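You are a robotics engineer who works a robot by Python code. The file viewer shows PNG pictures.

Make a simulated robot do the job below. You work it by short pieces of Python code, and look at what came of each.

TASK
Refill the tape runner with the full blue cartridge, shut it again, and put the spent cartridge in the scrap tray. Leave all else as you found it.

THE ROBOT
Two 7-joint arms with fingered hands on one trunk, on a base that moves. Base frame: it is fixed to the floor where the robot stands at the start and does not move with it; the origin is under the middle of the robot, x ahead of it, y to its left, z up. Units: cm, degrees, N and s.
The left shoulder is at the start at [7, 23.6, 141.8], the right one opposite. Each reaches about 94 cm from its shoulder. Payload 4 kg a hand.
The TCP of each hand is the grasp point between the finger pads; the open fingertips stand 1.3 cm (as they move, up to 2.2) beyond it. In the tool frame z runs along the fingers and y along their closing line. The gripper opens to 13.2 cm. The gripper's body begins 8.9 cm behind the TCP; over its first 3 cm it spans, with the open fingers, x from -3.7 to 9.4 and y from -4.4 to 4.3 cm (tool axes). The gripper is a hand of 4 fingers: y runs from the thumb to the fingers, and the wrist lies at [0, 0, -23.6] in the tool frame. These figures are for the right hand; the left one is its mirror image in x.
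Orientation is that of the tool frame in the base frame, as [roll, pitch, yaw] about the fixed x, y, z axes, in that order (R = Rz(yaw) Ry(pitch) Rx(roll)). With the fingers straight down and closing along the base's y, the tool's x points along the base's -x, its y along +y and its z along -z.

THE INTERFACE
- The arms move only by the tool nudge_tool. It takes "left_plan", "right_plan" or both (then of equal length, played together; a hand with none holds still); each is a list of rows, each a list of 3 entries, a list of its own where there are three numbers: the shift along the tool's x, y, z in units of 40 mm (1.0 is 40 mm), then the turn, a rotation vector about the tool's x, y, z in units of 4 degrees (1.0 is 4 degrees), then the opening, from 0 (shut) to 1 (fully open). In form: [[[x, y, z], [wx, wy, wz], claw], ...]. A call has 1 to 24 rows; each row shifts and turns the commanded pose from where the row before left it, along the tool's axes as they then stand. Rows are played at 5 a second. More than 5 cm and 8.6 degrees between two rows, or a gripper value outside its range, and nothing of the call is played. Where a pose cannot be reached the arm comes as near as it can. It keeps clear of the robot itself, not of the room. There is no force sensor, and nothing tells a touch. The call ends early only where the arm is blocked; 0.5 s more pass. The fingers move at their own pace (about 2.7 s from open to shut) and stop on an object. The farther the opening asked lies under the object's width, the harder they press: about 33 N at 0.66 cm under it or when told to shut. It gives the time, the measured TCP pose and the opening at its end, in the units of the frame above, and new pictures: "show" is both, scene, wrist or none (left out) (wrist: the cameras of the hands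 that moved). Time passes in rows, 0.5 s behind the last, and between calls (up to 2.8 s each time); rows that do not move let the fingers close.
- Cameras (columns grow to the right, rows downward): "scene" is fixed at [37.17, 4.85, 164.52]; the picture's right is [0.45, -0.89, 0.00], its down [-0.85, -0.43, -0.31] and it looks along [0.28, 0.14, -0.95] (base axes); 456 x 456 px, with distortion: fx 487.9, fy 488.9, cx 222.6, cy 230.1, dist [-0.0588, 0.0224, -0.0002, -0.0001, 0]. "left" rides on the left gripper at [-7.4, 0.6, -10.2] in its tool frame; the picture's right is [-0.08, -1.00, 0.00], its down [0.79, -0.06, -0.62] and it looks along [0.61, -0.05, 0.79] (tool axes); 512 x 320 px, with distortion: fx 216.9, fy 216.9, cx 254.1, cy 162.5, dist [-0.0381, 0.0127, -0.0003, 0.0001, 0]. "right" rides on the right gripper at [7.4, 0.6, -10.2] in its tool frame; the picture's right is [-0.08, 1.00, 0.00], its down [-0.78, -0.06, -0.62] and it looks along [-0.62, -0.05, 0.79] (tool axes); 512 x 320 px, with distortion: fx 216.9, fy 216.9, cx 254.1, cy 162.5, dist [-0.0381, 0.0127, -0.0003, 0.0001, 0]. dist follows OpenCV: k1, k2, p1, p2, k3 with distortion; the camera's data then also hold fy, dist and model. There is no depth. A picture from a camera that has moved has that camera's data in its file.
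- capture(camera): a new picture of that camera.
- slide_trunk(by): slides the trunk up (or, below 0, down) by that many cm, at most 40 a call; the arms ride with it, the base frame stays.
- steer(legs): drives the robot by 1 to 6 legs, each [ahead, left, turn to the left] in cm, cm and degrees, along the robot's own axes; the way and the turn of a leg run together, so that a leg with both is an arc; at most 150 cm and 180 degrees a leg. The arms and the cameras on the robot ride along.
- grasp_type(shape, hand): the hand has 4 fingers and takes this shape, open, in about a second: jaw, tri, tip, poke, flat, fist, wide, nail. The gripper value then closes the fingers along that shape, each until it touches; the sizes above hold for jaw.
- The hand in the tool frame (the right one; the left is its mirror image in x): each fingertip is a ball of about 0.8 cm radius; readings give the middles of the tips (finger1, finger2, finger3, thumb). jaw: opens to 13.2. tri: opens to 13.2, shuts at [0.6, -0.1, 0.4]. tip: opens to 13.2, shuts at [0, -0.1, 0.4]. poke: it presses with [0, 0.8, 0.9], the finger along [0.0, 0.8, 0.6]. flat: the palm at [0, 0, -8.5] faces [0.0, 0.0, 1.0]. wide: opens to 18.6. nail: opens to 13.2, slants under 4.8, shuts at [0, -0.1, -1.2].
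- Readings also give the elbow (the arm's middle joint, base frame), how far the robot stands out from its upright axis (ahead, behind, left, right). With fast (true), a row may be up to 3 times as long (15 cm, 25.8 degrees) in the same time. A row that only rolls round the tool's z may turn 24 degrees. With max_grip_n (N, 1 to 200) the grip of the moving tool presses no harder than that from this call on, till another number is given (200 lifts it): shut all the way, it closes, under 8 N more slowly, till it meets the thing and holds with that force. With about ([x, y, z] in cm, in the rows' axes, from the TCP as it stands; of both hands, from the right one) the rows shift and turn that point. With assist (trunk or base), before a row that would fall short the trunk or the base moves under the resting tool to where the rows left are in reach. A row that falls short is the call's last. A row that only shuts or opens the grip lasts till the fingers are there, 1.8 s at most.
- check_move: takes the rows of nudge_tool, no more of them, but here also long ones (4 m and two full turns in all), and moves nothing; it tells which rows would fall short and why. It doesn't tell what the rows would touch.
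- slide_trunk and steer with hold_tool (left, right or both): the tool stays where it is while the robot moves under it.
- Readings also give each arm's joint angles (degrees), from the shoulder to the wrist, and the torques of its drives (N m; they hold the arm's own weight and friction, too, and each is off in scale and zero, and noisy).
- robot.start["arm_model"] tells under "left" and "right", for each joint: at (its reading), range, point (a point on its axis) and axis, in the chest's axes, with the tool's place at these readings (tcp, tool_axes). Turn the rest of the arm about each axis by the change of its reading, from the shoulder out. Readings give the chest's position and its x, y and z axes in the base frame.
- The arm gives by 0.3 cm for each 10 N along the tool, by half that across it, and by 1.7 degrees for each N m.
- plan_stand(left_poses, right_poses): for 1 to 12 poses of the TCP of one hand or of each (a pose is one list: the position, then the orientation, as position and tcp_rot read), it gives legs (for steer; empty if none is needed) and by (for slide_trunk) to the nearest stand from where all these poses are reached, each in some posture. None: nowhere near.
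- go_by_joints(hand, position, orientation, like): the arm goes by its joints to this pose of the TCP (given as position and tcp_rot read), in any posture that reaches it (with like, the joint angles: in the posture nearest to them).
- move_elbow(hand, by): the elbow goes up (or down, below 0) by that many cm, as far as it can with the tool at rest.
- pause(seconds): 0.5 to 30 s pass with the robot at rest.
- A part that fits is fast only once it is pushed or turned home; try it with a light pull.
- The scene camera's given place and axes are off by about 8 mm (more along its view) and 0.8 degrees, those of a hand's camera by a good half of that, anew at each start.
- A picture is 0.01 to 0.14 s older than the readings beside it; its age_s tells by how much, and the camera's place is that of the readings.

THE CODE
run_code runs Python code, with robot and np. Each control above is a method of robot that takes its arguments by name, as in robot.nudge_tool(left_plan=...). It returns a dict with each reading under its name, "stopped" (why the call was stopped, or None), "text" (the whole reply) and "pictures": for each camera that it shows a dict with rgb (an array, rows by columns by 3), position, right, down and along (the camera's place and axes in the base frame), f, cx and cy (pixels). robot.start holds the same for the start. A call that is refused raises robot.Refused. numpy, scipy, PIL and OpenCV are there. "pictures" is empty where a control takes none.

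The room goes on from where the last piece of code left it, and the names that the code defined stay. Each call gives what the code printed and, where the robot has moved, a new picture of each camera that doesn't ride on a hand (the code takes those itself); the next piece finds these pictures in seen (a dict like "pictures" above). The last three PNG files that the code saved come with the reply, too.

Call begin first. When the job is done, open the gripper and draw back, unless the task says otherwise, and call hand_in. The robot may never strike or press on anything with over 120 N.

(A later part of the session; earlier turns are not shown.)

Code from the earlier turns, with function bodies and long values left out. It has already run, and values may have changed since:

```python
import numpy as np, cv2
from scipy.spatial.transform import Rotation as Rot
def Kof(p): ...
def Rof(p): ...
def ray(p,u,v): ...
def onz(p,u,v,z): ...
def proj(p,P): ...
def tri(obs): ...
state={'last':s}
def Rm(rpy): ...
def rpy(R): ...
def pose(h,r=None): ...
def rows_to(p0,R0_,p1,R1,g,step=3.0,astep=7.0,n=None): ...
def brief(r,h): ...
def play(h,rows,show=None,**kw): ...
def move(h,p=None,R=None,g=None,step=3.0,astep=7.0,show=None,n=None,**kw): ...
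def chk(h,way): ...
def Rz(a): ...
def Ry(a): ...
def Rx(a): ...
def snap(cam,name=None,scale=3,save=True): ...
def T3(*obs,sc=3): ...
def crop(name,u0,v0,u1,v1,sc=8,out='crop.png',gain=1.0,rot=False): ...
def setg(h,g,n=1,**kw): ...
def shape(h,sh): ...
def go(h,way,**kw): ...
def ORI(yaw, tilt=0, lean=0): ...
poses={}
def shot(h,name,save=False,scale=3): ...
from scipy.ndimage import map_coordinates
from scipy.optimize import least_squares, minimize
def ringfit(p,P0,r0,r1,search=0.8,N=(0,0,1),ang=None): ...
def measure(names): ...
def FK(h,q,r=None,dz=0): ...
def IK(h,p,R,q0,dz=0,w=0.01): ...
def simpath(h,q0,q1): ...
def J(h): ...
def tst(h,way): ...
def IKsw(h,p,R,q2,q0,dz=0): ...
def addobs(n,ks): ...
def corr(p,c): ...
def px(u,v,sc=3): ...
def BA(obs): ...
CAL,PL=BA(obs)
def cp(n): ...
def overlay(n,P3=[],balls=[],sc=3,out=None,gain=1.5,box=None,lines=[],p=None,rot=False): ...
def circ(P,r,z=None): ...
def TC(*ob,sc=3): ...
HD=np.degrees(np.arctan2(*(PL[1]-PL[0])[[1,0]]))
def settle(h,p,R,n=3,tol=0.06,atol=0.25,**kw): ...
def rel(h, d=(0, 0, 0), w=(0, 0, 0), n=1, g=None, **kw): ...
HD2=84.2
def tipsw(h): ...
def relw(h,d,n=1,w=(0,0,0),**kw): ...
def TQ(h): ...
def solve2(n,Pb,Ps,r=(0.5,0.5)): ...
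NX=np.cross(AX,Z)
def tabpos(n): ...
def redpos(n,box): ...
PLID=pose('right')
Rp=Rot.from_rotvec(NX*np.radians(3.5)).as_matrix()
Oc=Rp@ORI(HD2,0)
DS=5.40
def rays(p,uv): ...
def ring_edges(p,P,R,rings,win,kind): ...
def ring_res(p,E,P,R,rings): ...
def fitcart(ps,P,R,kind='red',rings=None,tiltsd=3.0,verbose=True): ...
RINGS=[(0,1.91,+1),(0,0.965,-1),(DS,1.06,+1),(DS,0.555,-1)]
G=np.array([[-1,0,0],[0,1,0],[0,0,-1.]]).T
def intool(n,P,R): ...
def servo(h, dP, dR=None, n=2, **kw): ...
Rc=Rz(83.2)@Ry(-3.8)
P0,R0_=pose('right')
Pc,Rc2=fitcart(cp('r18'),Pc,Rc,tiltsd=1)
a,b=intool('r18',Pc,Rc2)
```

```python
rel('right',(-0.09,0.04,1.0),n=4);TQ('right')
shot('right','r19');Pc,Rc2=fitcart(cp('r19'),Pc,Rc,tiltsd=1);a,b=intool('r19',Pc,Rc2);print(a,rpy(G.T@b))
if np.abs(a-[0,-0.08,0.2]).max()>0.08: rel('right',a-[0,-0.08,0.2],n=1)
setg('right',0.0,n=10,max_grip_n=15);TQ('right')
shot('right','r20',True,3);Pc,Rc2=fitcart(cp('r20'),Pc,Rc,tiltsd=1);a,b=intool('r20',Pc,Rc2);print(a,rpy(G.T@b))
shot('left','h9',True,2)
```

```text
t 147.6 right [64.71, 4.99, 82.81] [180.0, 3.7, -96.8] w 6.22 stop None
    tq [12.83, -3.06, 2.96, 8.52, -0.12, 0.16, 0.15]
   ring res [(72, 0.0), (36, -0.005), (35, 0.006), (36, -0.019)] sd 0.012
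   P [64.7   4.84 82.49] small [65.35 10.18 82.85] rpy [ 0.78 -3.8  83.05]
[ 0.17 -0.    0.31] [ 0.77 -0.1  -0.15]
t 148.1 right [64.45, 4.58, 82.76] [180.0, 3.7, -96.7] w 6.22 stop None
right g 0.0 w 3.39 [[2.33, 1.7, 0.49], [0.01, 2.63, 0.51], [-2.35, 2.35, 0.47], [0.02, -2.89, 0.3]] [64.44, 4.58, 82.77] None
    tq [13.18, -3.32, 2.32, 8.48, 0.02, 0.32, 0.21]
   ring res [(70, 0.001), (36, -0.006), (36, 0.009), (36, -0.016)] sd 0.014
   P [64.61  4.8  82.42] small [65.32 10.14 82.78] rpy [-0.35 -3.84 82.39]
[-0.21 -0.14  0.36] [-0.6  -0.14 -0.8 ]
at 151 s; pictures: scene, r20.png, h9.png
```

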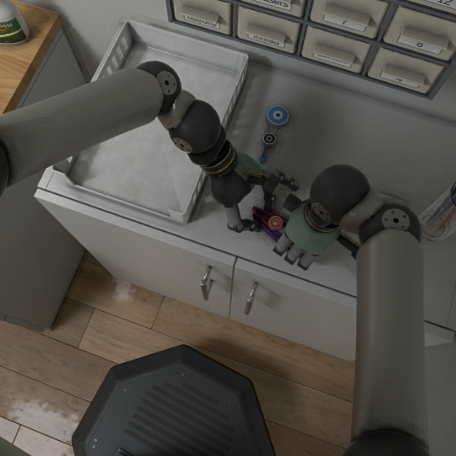

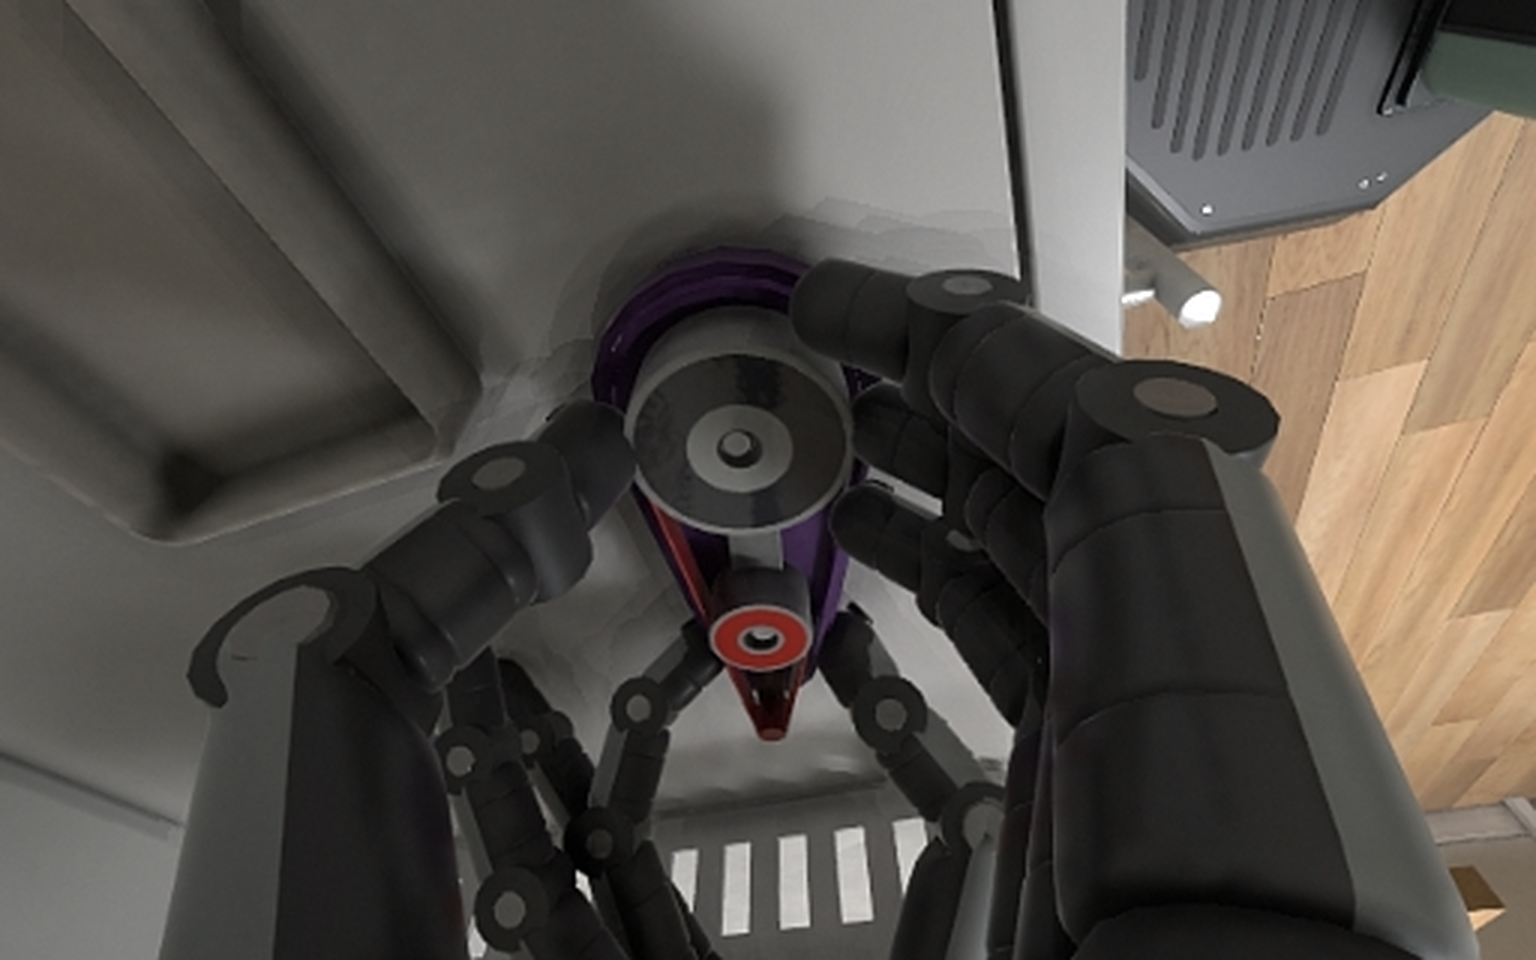

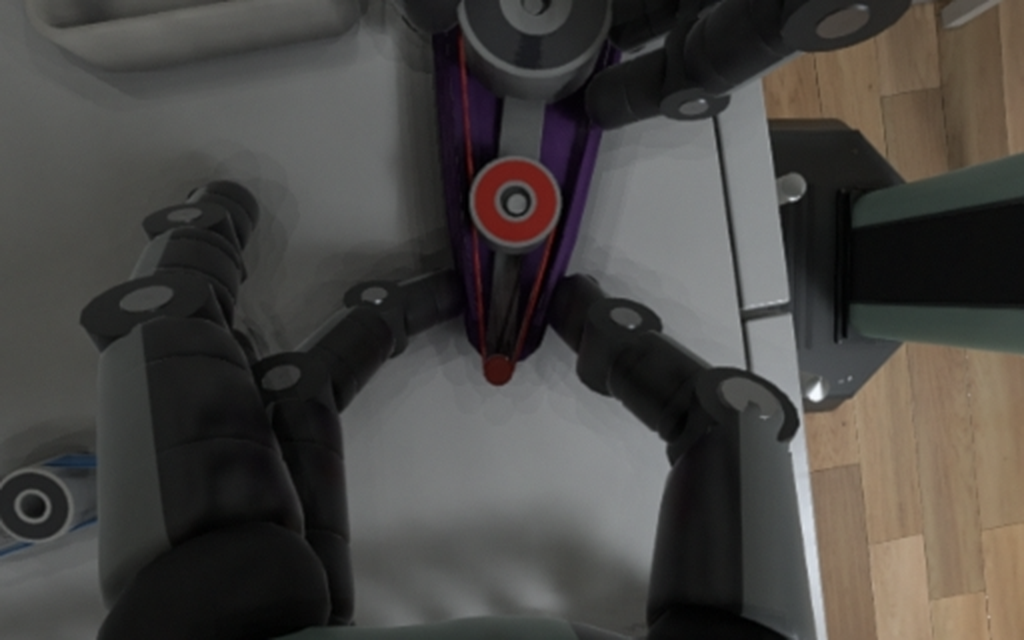

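```python
def inhand(name,kind='red',guess=None,save=False,h='right'):
    shot(h,name,save,3);_,Pt_,Rt=poses[name];a,b=guess or state['inh']
    P,R=fitcart(cp(name),Pt_+Rt@a,Rt@b,kind,tiltsd=2,verbose=False);a,b=intool(name,P,R)
    print('   in hand',a,rpy(G.T@b),'| world',P,P+DS*R[:,0],rpy(R));state['inh']=(a,b);return P,R
state['inh']=(a,b)
for i in range(3):
    rel('right',(0,0,-0.3),n=2);TQ('right');inhand('r21');print(state['last']['right_fingertips'])
shot('right','r21',True,3);shot('left','h10',True,3)
```

```text
t 151.9 right [64.6, 4.76, 82.94] [179.8, 3.7, -96.8] w 3.39 stop None
    tq [13.23, -3.91, 2.44, 8.56, 0.05, 0.16, 0.23]
   in hand [-0.08 -0.05  0.21] [-0.48  0.77 -1.01] | world [64.66  4.84 82.74] [65.39 10.19 83.01] [-0.21 -2.92 82.19]
[[2.33, 1.7, 0.49], [0.01, 2.63, 0.51], [-2.35, 2.35, 0.47], [0.02, -2.89, 0.3]]
t 152.8 right [64.59, 4.75, 83.22] [179.8, 3.7, -96.8] w 3.25 stop None
    tq [12.88, -4.15, 2.41, 8.61, -0.05, 0.18, 0.18]
   in hand [-0.23  0.01  0.16] [-1.35  1.95 -1.45] | world [64.61  4.99 83.08] [65.38 10.33 83.24] [-1.06 -1.74 81.76]
[[2.27, 1.77, 0.53], [0.01, 2.63, 0.51], [-2.27, 1.59, 0.32], [-0.02, -2.85, 0.31]]
t 153.5 right [64.54, 4.65, 83.59] [179.8, 3.7, -96.8] w 3.17 stop None
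    tq [12.8, -3.64, 2.62, 8.6, -0.11, 0.04, 0.22]
   in hand [-0.22  0.12  0.25] [-2.    2.55 -1.17] | world [64.45  4.89 83.35] [65.2  10.24 83.46] [-1.73 -1.14 82.04]
[[2.4, 1.84, 0.67], [0.06, 2.67, 0.51], [-2.26, 1.64, 0.32], [-0.02, -2.85, 0.31]]
at 154 s; pictures: scene, r21.png, h10.png
```

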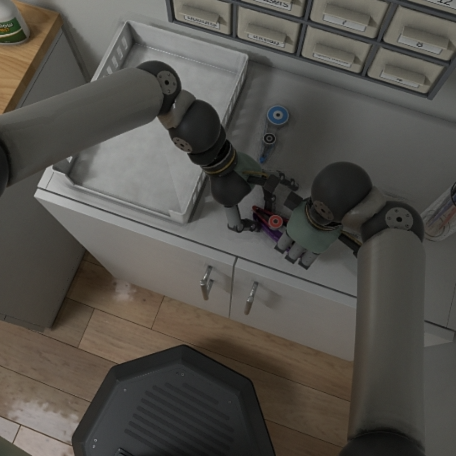

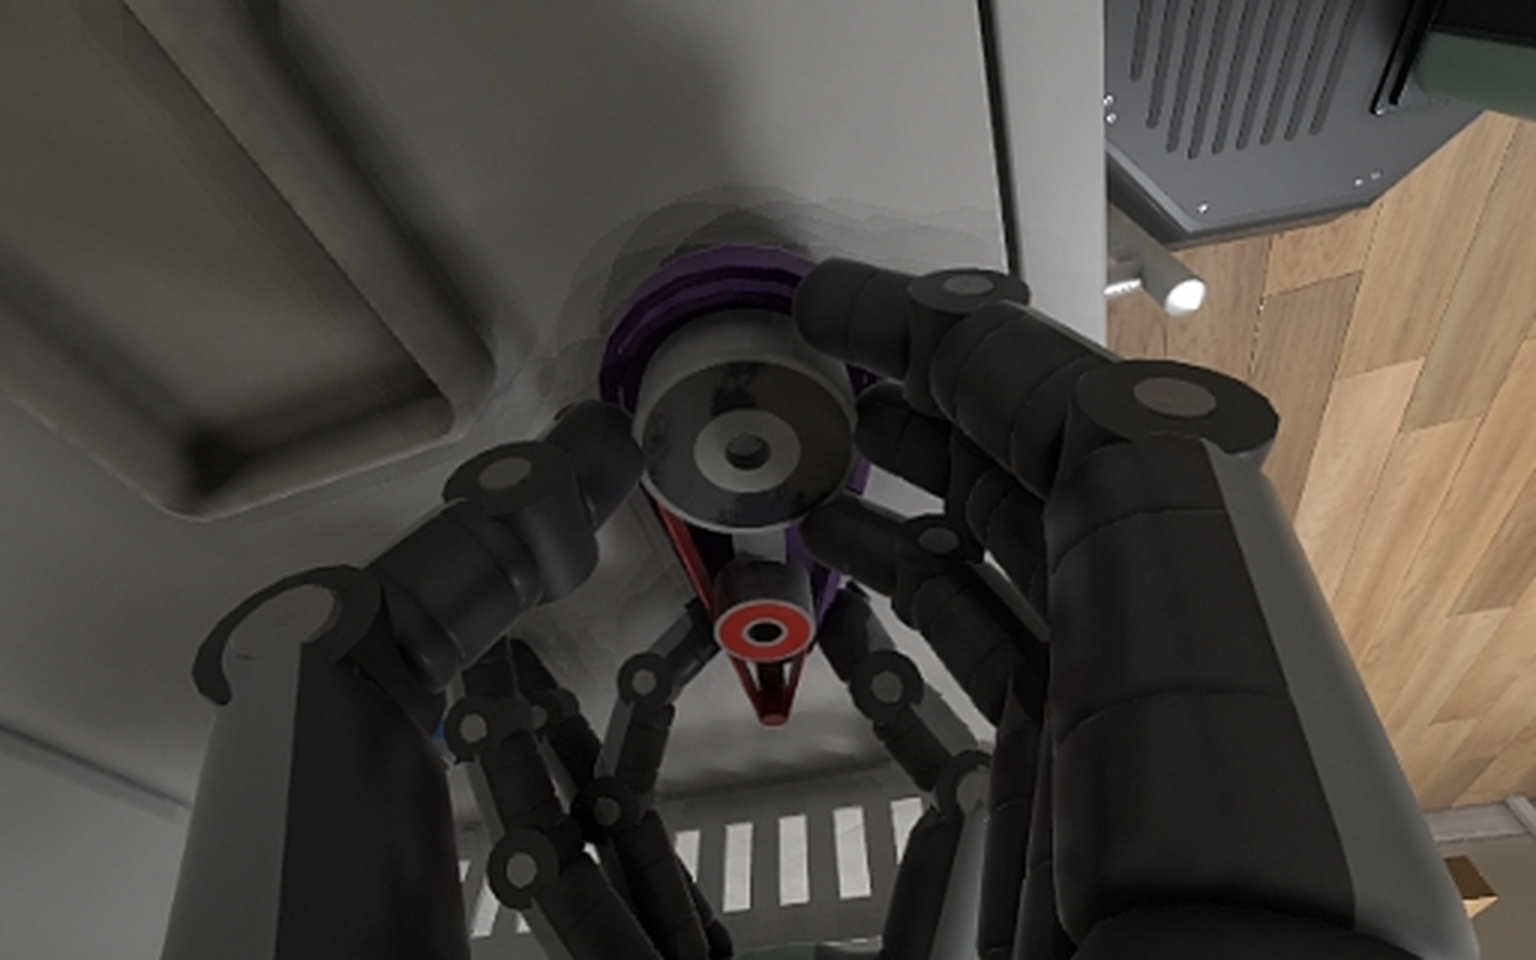

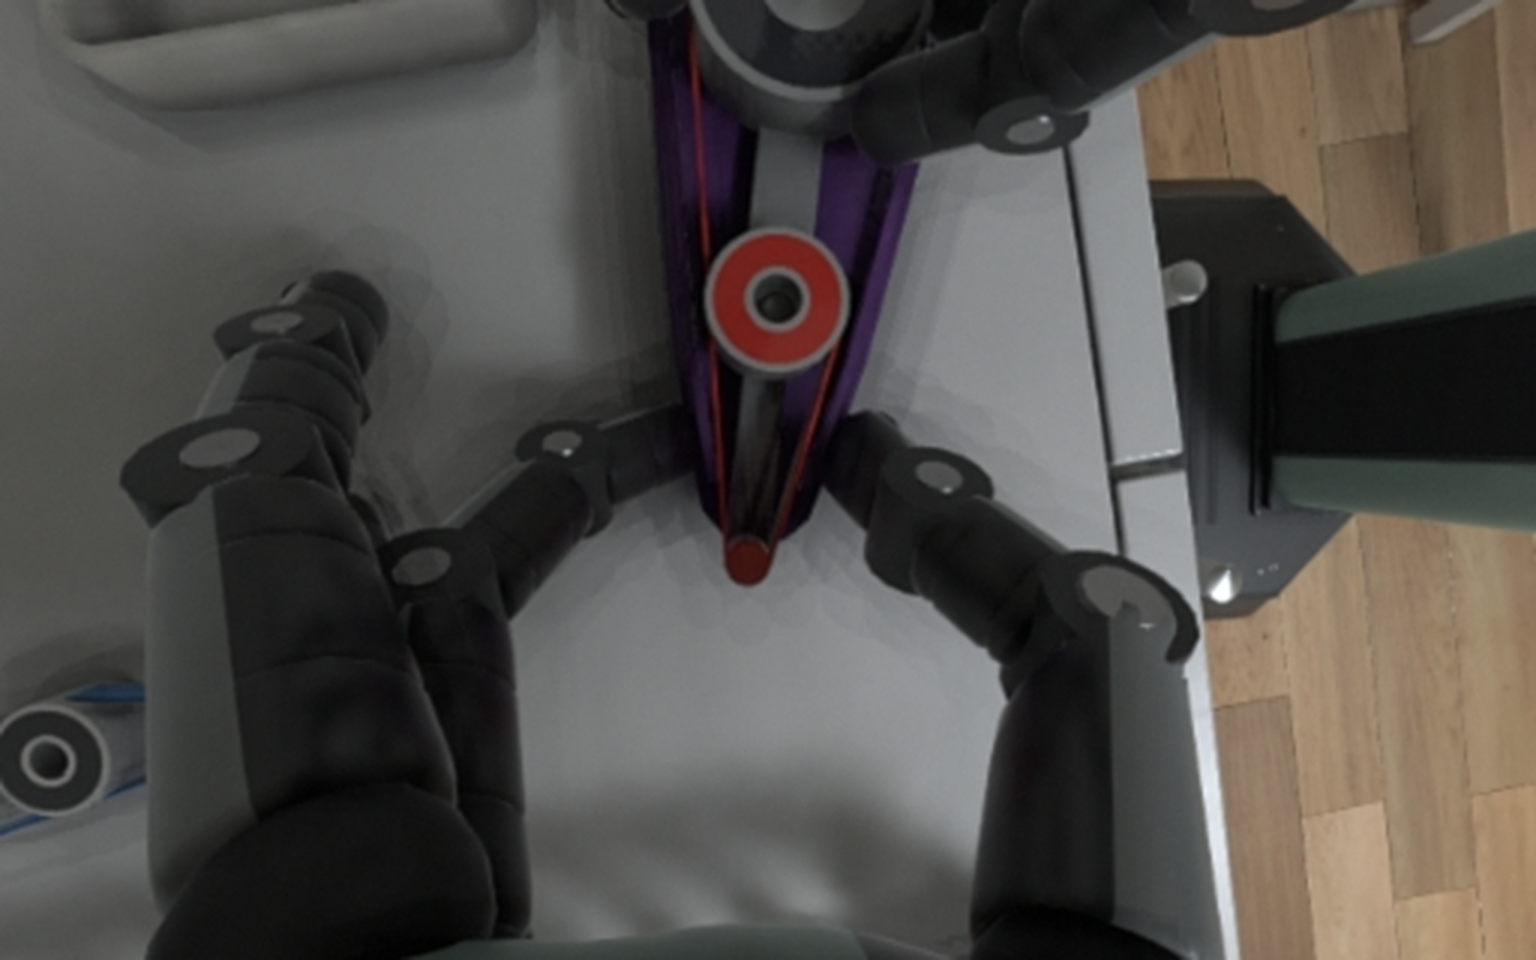

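```python
for i in range(2):
    rel('right',(0,0,-0.5),n=3);TQ('right');inhand('r22')
rel('right',(0,0,-1.0),n=3);inhand('r22',save=True);shot('left','h11',True,3)
```

```text
t 154.5 right [64.57, 4.76, 84.06] [179.8, 3.6, -96.8] w 3.18 stop None
    tq [13.51, -4.04, 2.36, 8.99, -0.08, 0.1, 0.23]
   in hand [-0.27  0.06  0.21] [-2.32  2.59 -1.21] | world [64.54  5.05 83.86] [65.29 10.4  83.96] [-2.05 -1.   82.  ]
t 155.6 right [64.58, 4.59, 84.59] [179.9, 3.8, -96.7] w 2.91 stop None
    tq [12.64, -3.97, 2.38, 8.5, -0.14, 0.04, 0.21]
   in hand [-0.36  0.17  0.26] [-3.19  2.21  1.06] | world [64.45  4.98 84.36] [64.98 10.35 84.51] [-3.16 -1.59 84.36]
t 156.7 right [64.58, 4.56, 85.58] [179.9, 3.8, -96.7] w 2.89 stop None
   in hand [-0.39  0.17  0.38] [-3.03  1.63  1.03] | world [64.46  4.99 85.23] [64.99 10.36 85.43] [-3.   -2.17 84.33]
at 157 s; pictures: scene, r22.png, h11.png
```

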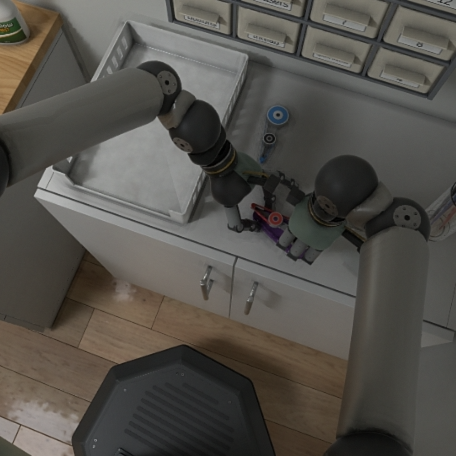

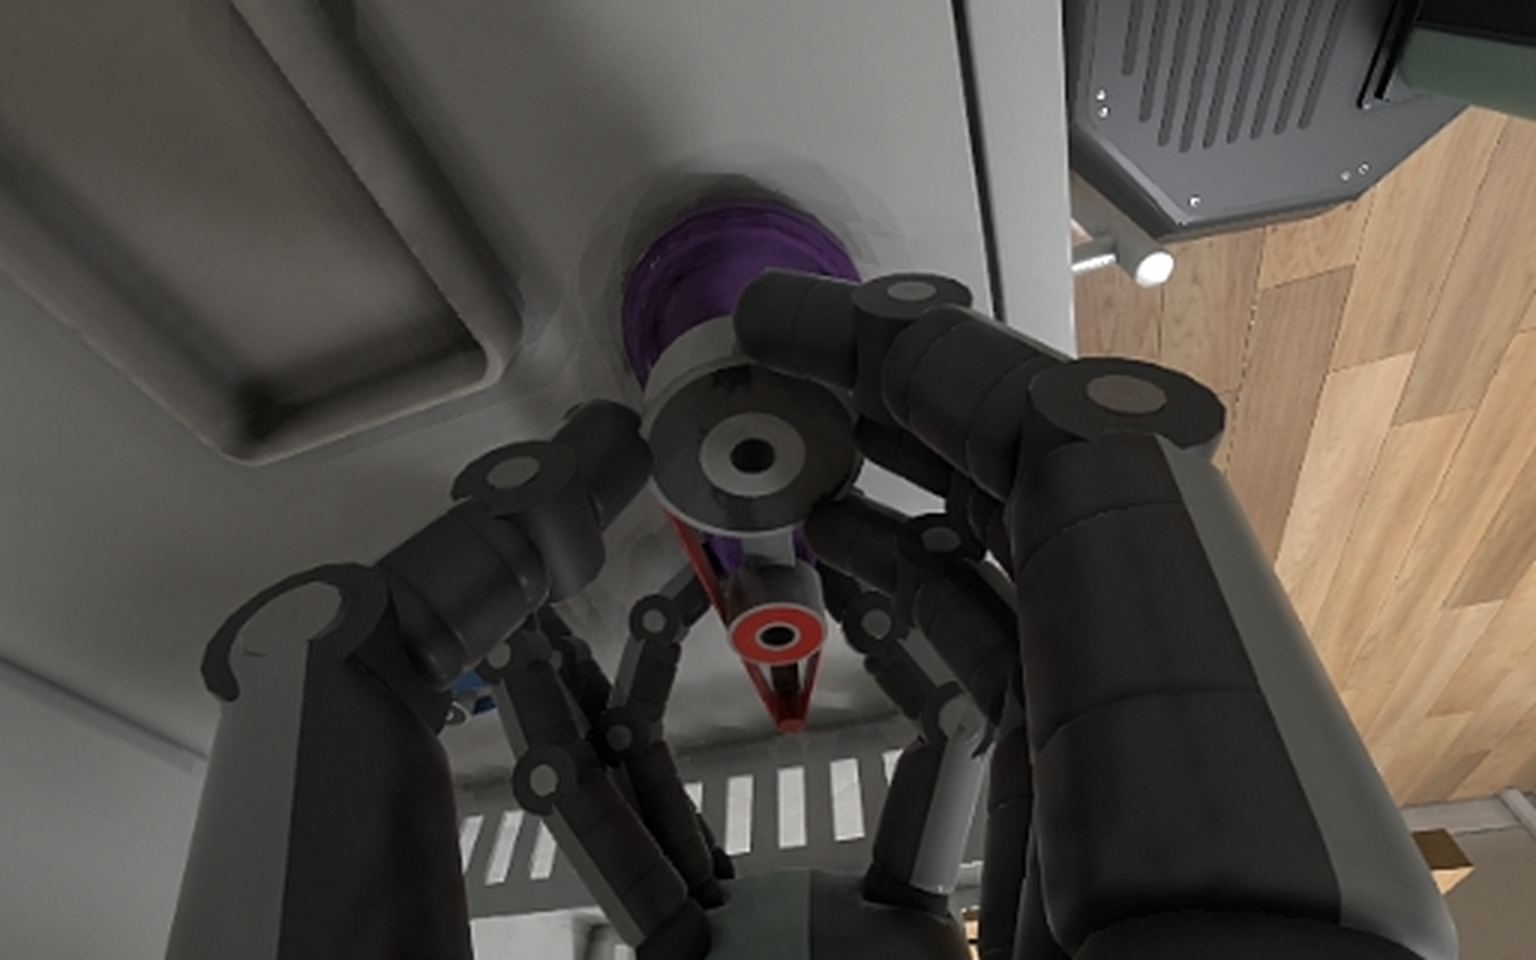

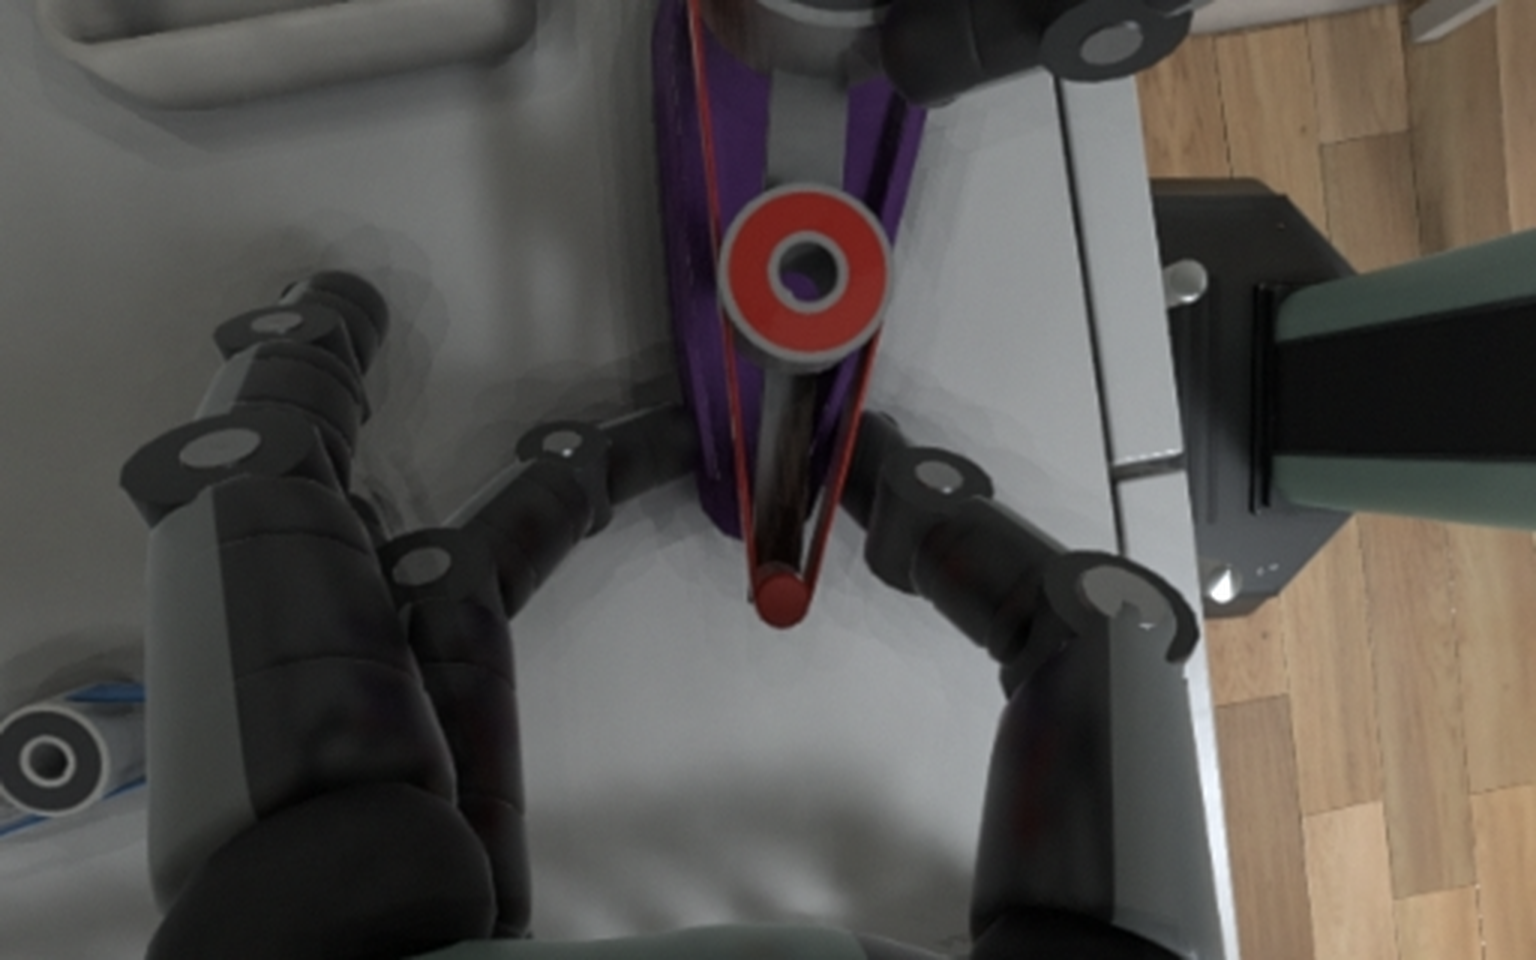

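```python
print('cup',TC(('a1',1310,258),('a2',1315,405),('a3',1476,158),('r0',92*1.5,337*1.5)))
print(onz(cp('a2'),*px(1252,405),80.1),onz(cp('r14'),*px(292,290),80.1))
Wy=[([66.5,-3,85.6],ORI(84,0)),([73,-3,85.4],ORI(75,0)),([73.5,-2,85.4],ORI(0,0)),([74.5,-1.5,85.2],ORI(-70,0)),([74.8,0.6,84.5],ORI(-83,0))]
tst('right',Wy+[([74.8,0.6,82],ORI(-83,0))])
```

```text
cup (array([ 79.38, -16.32,  80.02]), [0.13, 0.18, 0.24, 0.29])
[ 79.05 -12.79  80.1 ] [ 76.42 -14.04  80.1 ]
10 every row is in reach
at 157 s; pictures: scene
```

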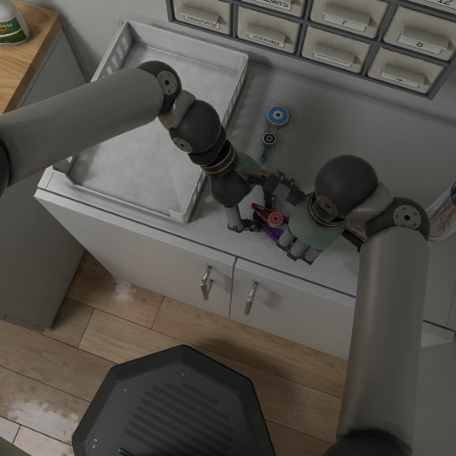

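```python
r=go('right',Wy[:2],step=2.5);inhand('r23');J('right')
r=go('right',Wy[2:],step=2,astep=7);J('right')
Pw,Rw=inhand('r23',save=True);shot('left','h12',True,3)
```

```text
t 157.8 right [66.48, -2.98, 85.62] [-179.8, 0.4, -96.1] w 2.98 stop None
t 158.9 right [72.96, -3.04, 85.49] [179.7, -0.4, -105.2] w 2.86 stop None
   in hand [-0.34  0.12  0.28] [-1.71  0.77  1.25] | world [72.94 -2.68 85.21] [74.24  2.56 85.1 ] [-1.41  1.16 76.06]
   joints [29.7, 2.0, -13.3, 54.5, -50.7, -79.8, -103.8] elbow [41.84, -13.84, 117.06]
t 161.7 right [73.43, -1.98, 85.33] [-179.8, 0.3, -179.9] w 2.91 stop None
t 164.3 right [74.65, -1.4, 85.06] [180.0, 0.0, 110.4] w 2.94 stop None
t 165.7 right [74.82, 0.45, 84.68] [-179.8, 0.1, 96.6] w 2.85 stop None
   joints [28.5, -11.6, -11.1, 50.7, 27.3, -79.7, -18.3] elbow [41.1, -5.79, 117.43]
   in hand [-0.23 -0.01  0.13] [-0.61  0.24  1.4 ] | world [74.84  0.22 84.55] [75.59 -5.13 84.54] [ -0.81   0.14 -82.01]
at 166 s; pictures: scene, r23.png, h12.png
```

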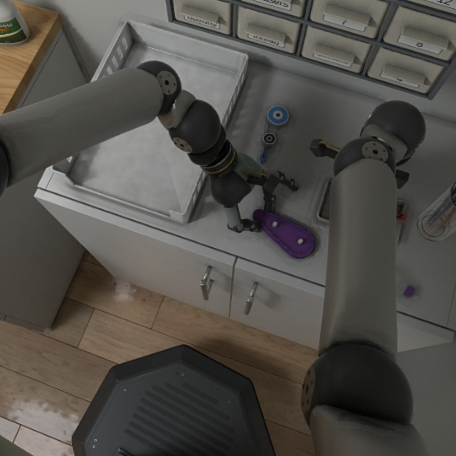

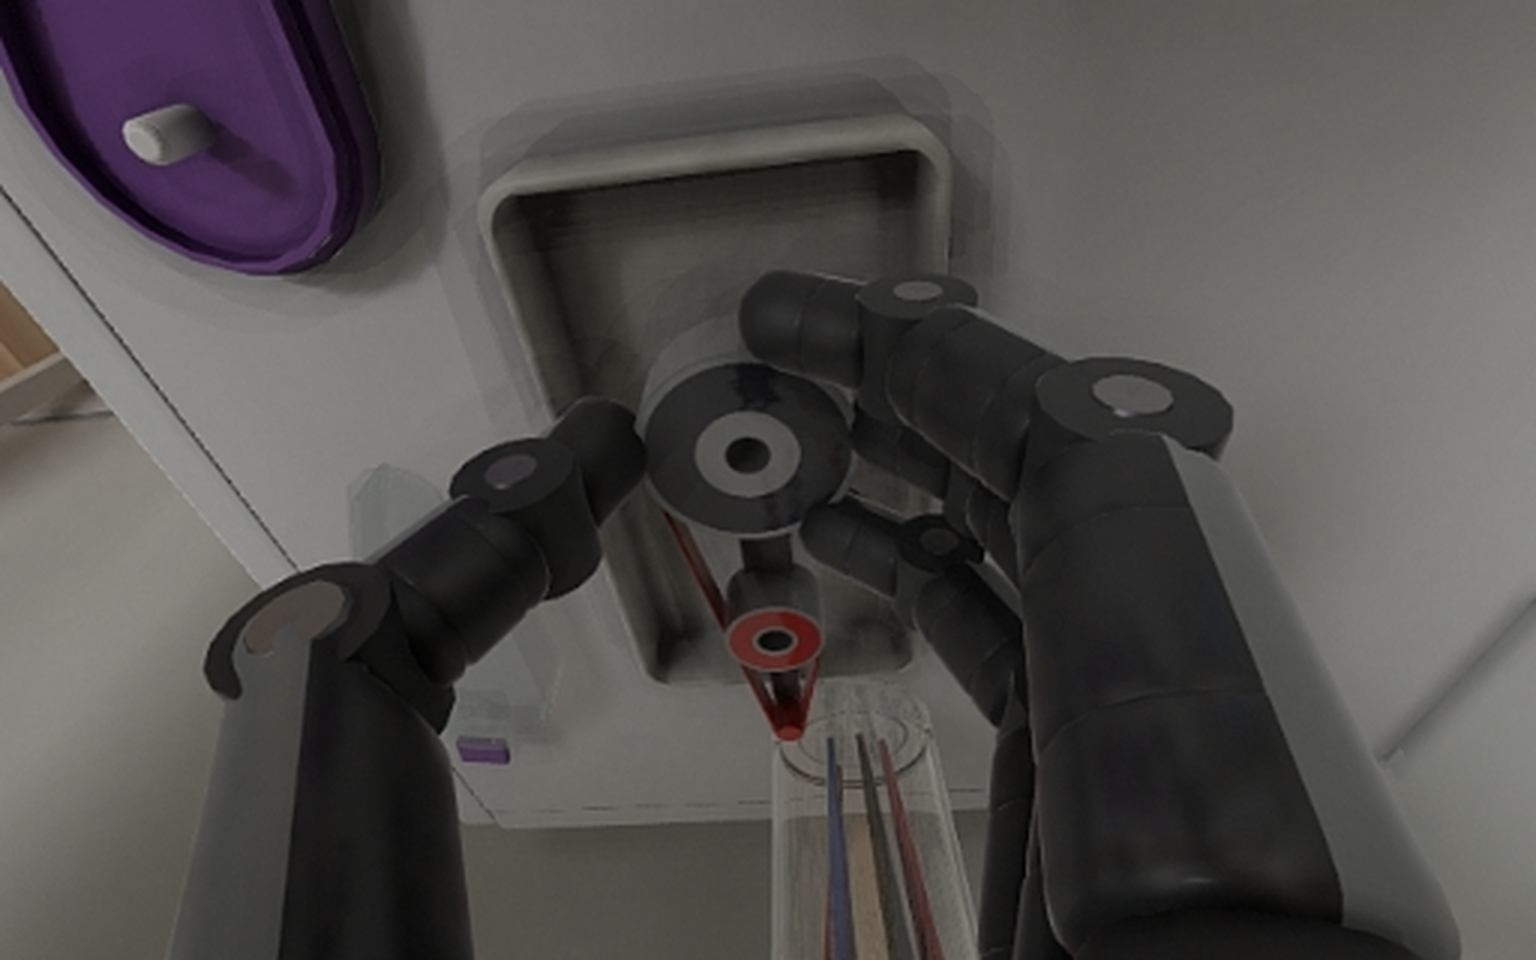

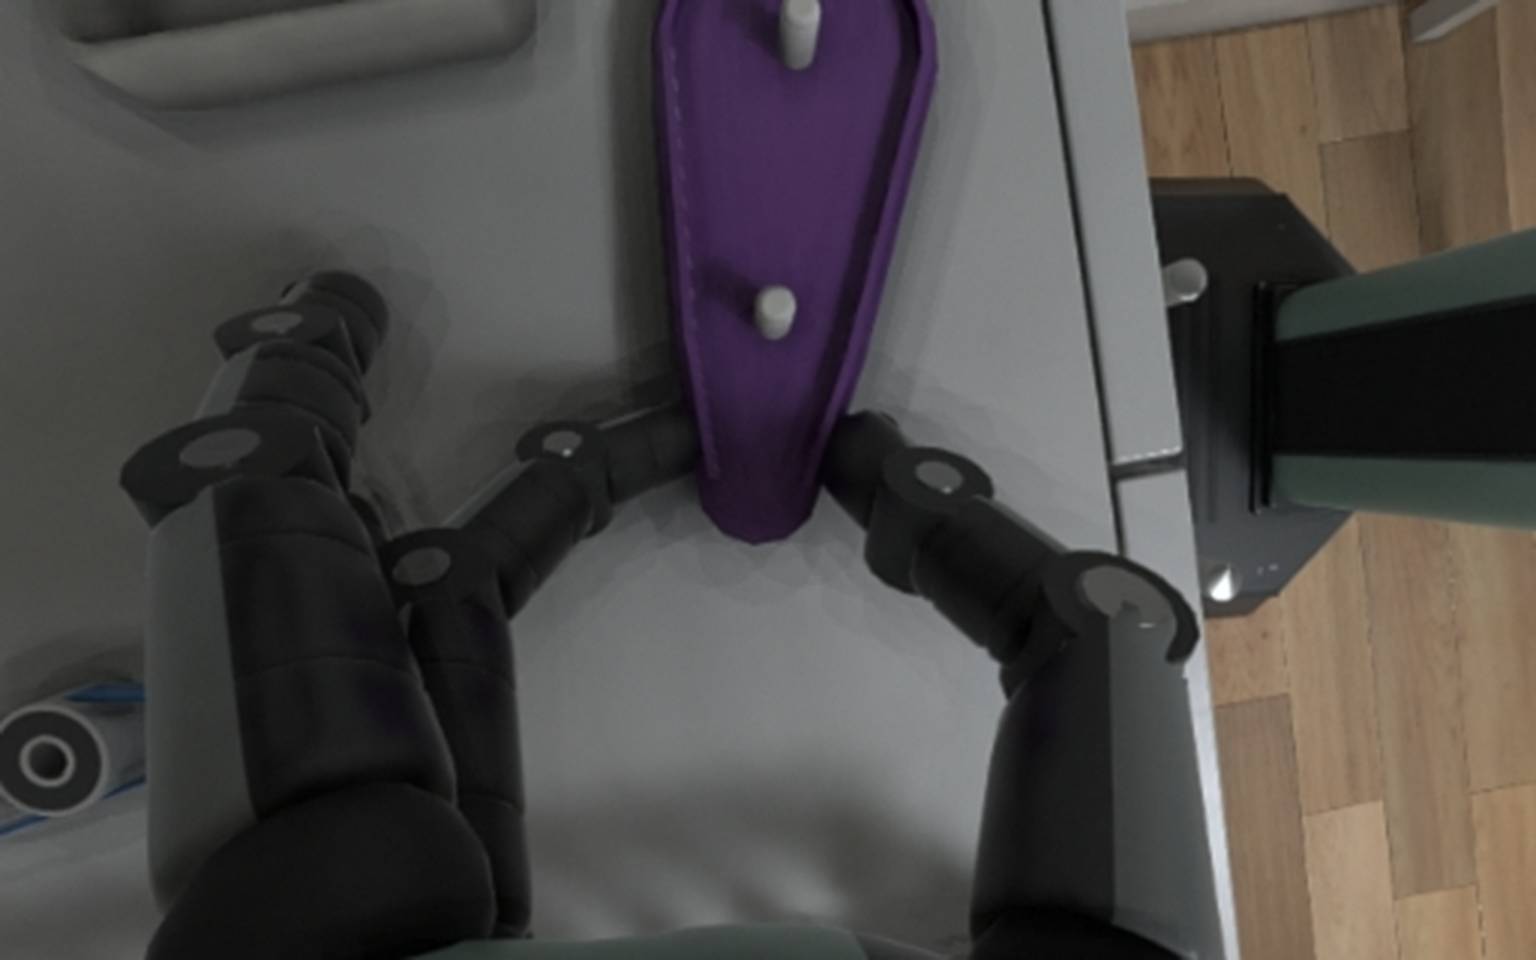

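```python
print('NL',TC(('r23',490,200),('r21',452,425),('r17',497,385),('a3',948,360)))
print('FL',TC(('r23',935,128),('r21',185,512),('r17',235,465),('a3',927,108)))
p=cp('r23')
for z in (81.7,82.0):
    print(z,[onz(p,*px(u,v),z) for u,v in [(490,200),(935,128),(655,680),(912,668)]])
for z in (81.7,82.0):
    print(z,[onz(cp('a3'),*px(u,v),z) for u,v in [(948,360),(927,108),(1362,332),(1350,92)]])
```

```text
NL (array([70.13,  3.97, 82.28]), [0.06, 0.12, 0.11, 0.14])
FL (array([78.01,  5.19, 81.9 ]), [0.16, 0.08, 0.08, 0.26])
81.7 [array([69.96,  3.83, 81.7 ]), array([77.94,  5.28, 81.7 ]), array([ 71.99, -10.87,  81.7 ]), array([80.23, -9.94, 81.7 ])]
82.0 [array([70.08,  3.91, 82.  ]), array([77.86,  5.32, 82.  ]), array([ 72.06, -10.44,  82.  ]), array([80.1 , -9.53, 82.  ])]
81.7 [array([70.11,  3.79, 81.7 ]), array([78.41,  4.99, 81.7 ]), array([ 72.23, -10.72,  81.7 ]), array([80.48, -9.78, 81.7 ])]
82.0 [array([70.04,  3.88, 82.  ]), array([78.23,  5.07, 82.  ]), array([ 72.13, -10.42,  82.  ]), array([80.27, -9.49, 82.  ])]
at 166 s; pictures: none, as the robot has not moved
```

```python
servo('right',np.array([74.6,1.05,83.2])-Pw,n=4);Pw,Rw=inhand('r24');TQ('right')
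servo('right',np.array([74.6,1.05,82.6])-Pw,n=3);Pw,Rw=inhand('r24');TQ('right')
servo('right',[0,0,-0.35],n=2);Pw,Rw=inhand('r24',save=True);TQ('right')
```

```text
t 167.0 right [74.55, 1.3, 83.36] [-179.8, 0.1, 96.6] w 2.85 stop None
   in hand [-0.18  0.07  0.3 ] [-0.69  0.14  1.58] | world [74.64  1.13 83.06] [75.41 -4.22 83.05] [ -0.89   0.05 -81.82]
    tq [16.84, -5.17, 0.83, 8.28, -0.14, 0.1, 0.21]
t 167.9 right [74.58, 1.26, 82.92] [-179.8, 0.1, 96.6] w 2.85 stop None
   in hand [-0.11 -0.05  0.34] [-0.78  0.25  1.46] | world [74.54  1.14 82.58] [75.3  -4.2  82.56] [ -0.99   0.16 -81.94]
    tq [16.7, -6.11, 0.35, 8.23, -0.08, 0.14, 0.19]
t 168.7 right [74.48, 1.23, 82.52] [-179.8, 0.1, 96.6] w 2.85 stop None
   in hand [-0.23  0.07  0.34] [-0.68  0.18  1.43] | world [74.57  1.01 82.18] [75.33 -4.34 82.17] [ -0.89   0.09 -81.97]
    tq [16.09, -5.05, 0.4, 8.3, -0.03, 0.15, 0.14]
at 169 s; pictures: scene, r24.png
```

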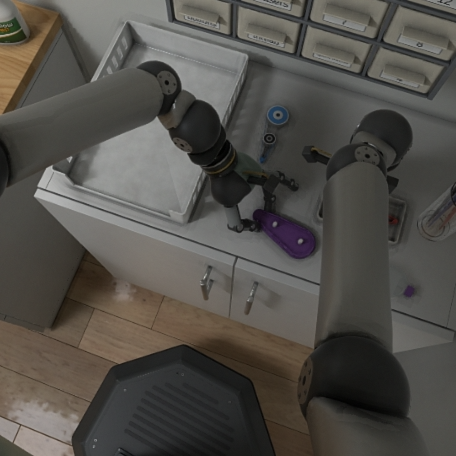

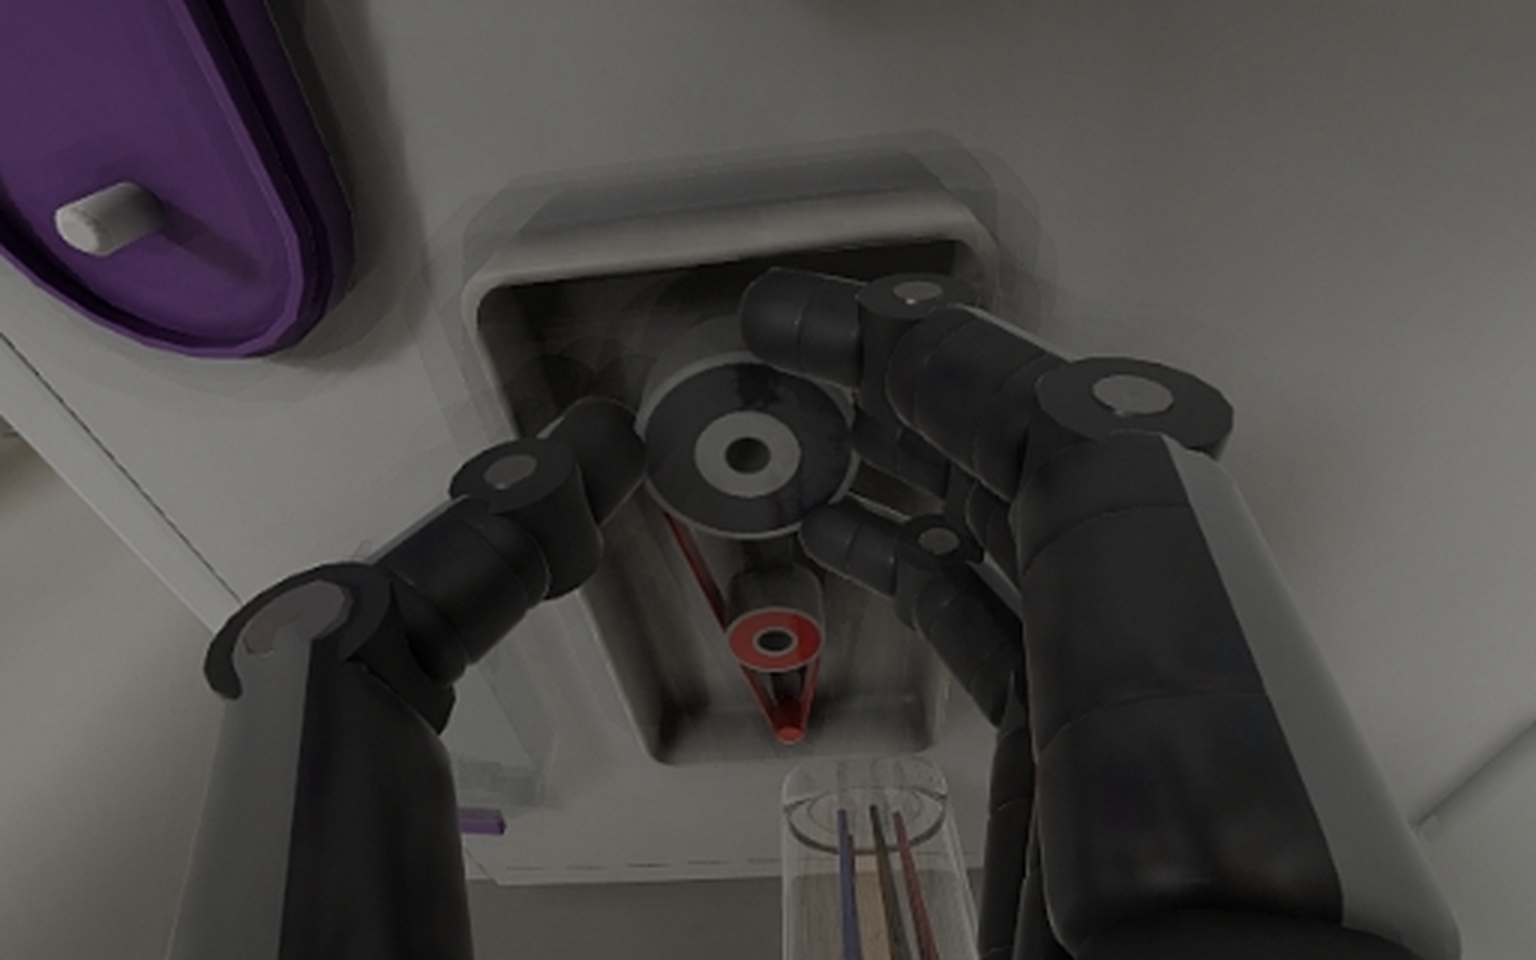

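```python
servo('right',[0,0,-0.15],n=1);TQ('right')
setg('right',0.345,n=4);TQ('right')
shot('right','r25')
relw('right',(0,0,3.5),n=4)
shot('right','r26',True,3)
Pw,Rw=fitcart(cp('r26'),[74.6,1.0,81.8],Rz(-82),tiltsd=1)
```

```text
t 169.1 right [74.62, 1.27, 82.32] [-179.8, 0.1, 96.6] w 2.85 stop None
    tq [16.7, -5.96, 0.29, 8.33, -0.11, 0.15, 0.2]
right g 0.345 w 4.71 [[2.37, 2.96, 0.51], [-0.01, 3.06, 0.38], [-2.33, 3.03, 0.48], [-0.01, -3.17, 0.25]] [74.65, 1.43, 82.76] None
    tq [11.56, -4.32, 0.81, 4.77, -0.08, 0.1, 0.18]
t 173.2 right [74.52, 1.37, 86.01] [-180.0, 0.1, 96.7] w 5.46 stop None
   ring res [(72, 0.001), (36, -0.005), (36, 0.002), (36, -0.014)] sd 0.012
   P [75.29  1.18 81.8 ] small [75.84 -4.19 81.81] rpy [ -0.05  -0.12 -84.12]
at 173 s; pictures: scene, r26.png
```

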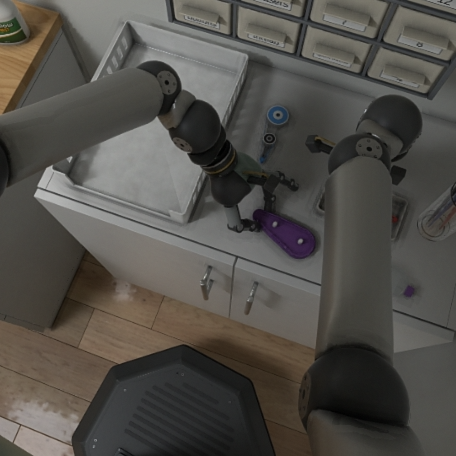

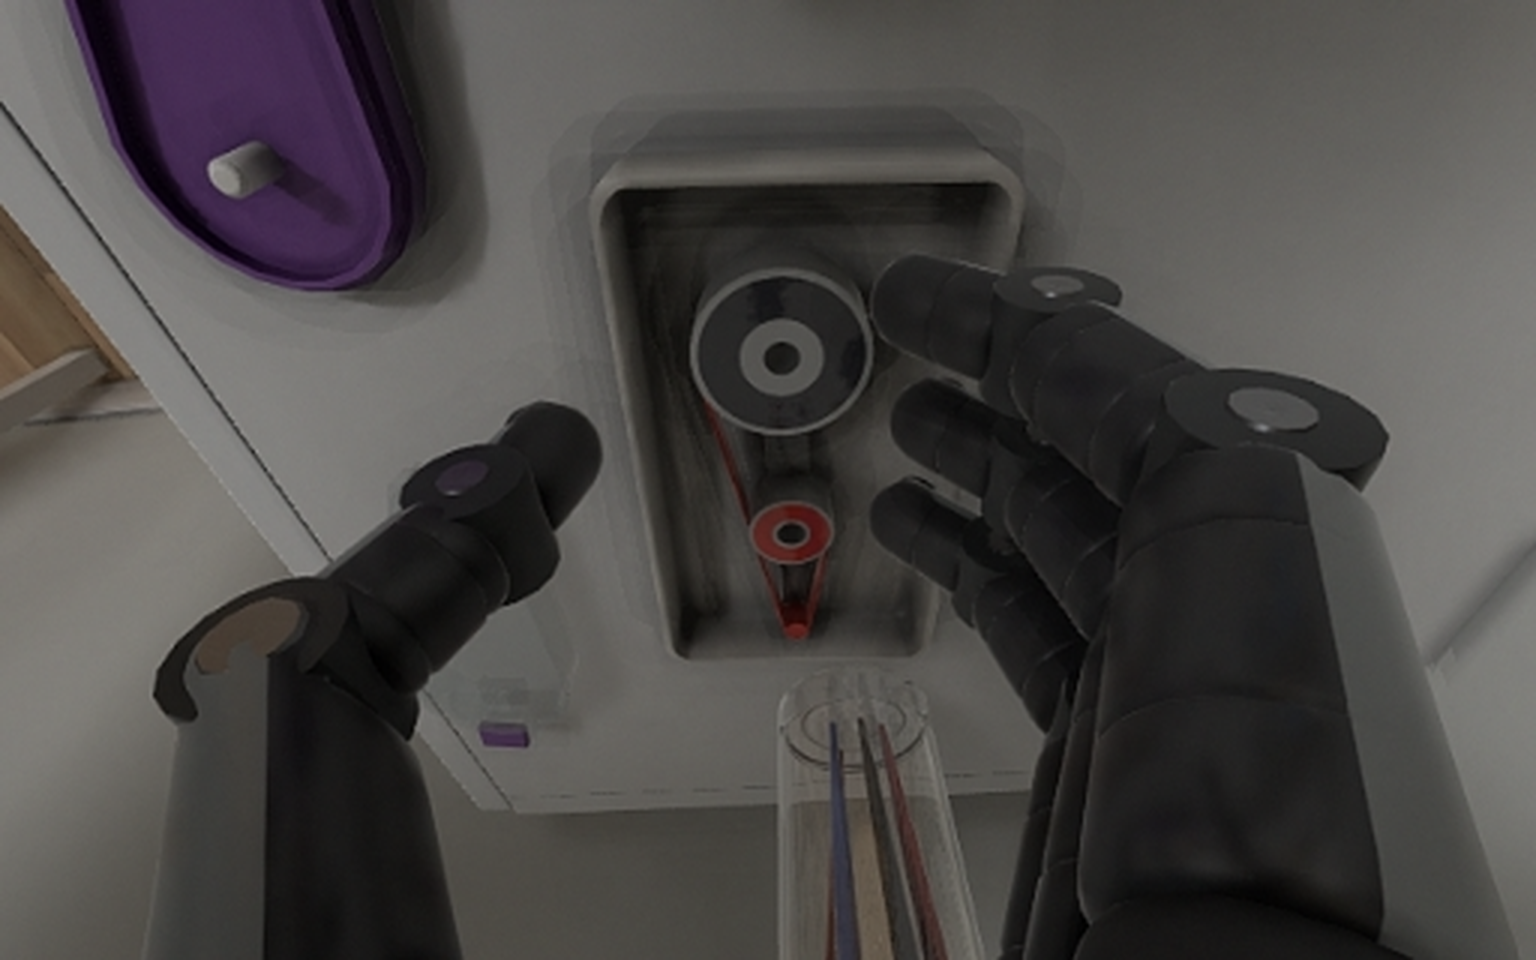

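```python
r=go('right',[([67,-6,87],ORI(-83,0)),([66,-6,87],ORI(0,0)),([66,-8,86.5],ORI(84,0))]);J('right')
setg('left',0.0,n=2,max_grip_n=3)
setg('left',0.33,n=4);TQ('left')
shot('left','h13')
relw('left',(0,0.5,2.0),n=3); relw('left',(0,1.5,4),n=3)
shot('left','h14',True,3);shot('right','r27',True,2);J('left')
```

```text
t 174.7 right [66.94, -6.29, 86.88] [179.9, -0.2, 97.1] w 4.65 stop None
t 177.7 right [65.98, -5.91, 86.88] [-179.9, 0.2, 180.0] w 4.65 stop None
t 180.8 right [66.06, -8.18, 86.64] [179.7, 0.1, -96.2] w 4.65 stop None
   joints [12.8, -1.1, 3.0, 78.5, -52.2, -92.0, -124.2] elbow [32.85, -13.0, 112.4]
left g 0.0 w 2.42 [[-2.25, 7.68, 0.44], [-0.06, 1.9, 0.4], [2.29, 9.05, -0.2], [0.03, -2.16, 0.43]] [65.53, 13.0, 81.67] None
left g 0.33 w 4.48 [[-2.3, 10.25, -1.17], [0.01, 3.0, 0.44], [2.28, 10.13, -1.14], [0.01, -3.21, 0.27]] [65.46, 12.98, 81.61] None
    tq [20.31, -1.2, 5.57, 5.28, -0.02, 0.3, -0.03]
t 184.6 left [65.47, 13.52, 83.64] [-179.8, 33.7, 84.5] w 4.48 stop None
t 185.6 left [65.52, 14.9, 87.64] [-179.8, 33.7, 84.5] w 4.48 stop None
   joints [32.4, 20.7, -41.8, 65.1, -71.0, -19.7, 94.8] elbow [41.86, 43.89, 118.76]
at 186 s; pictures: scene, h14.png, r27.png
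```

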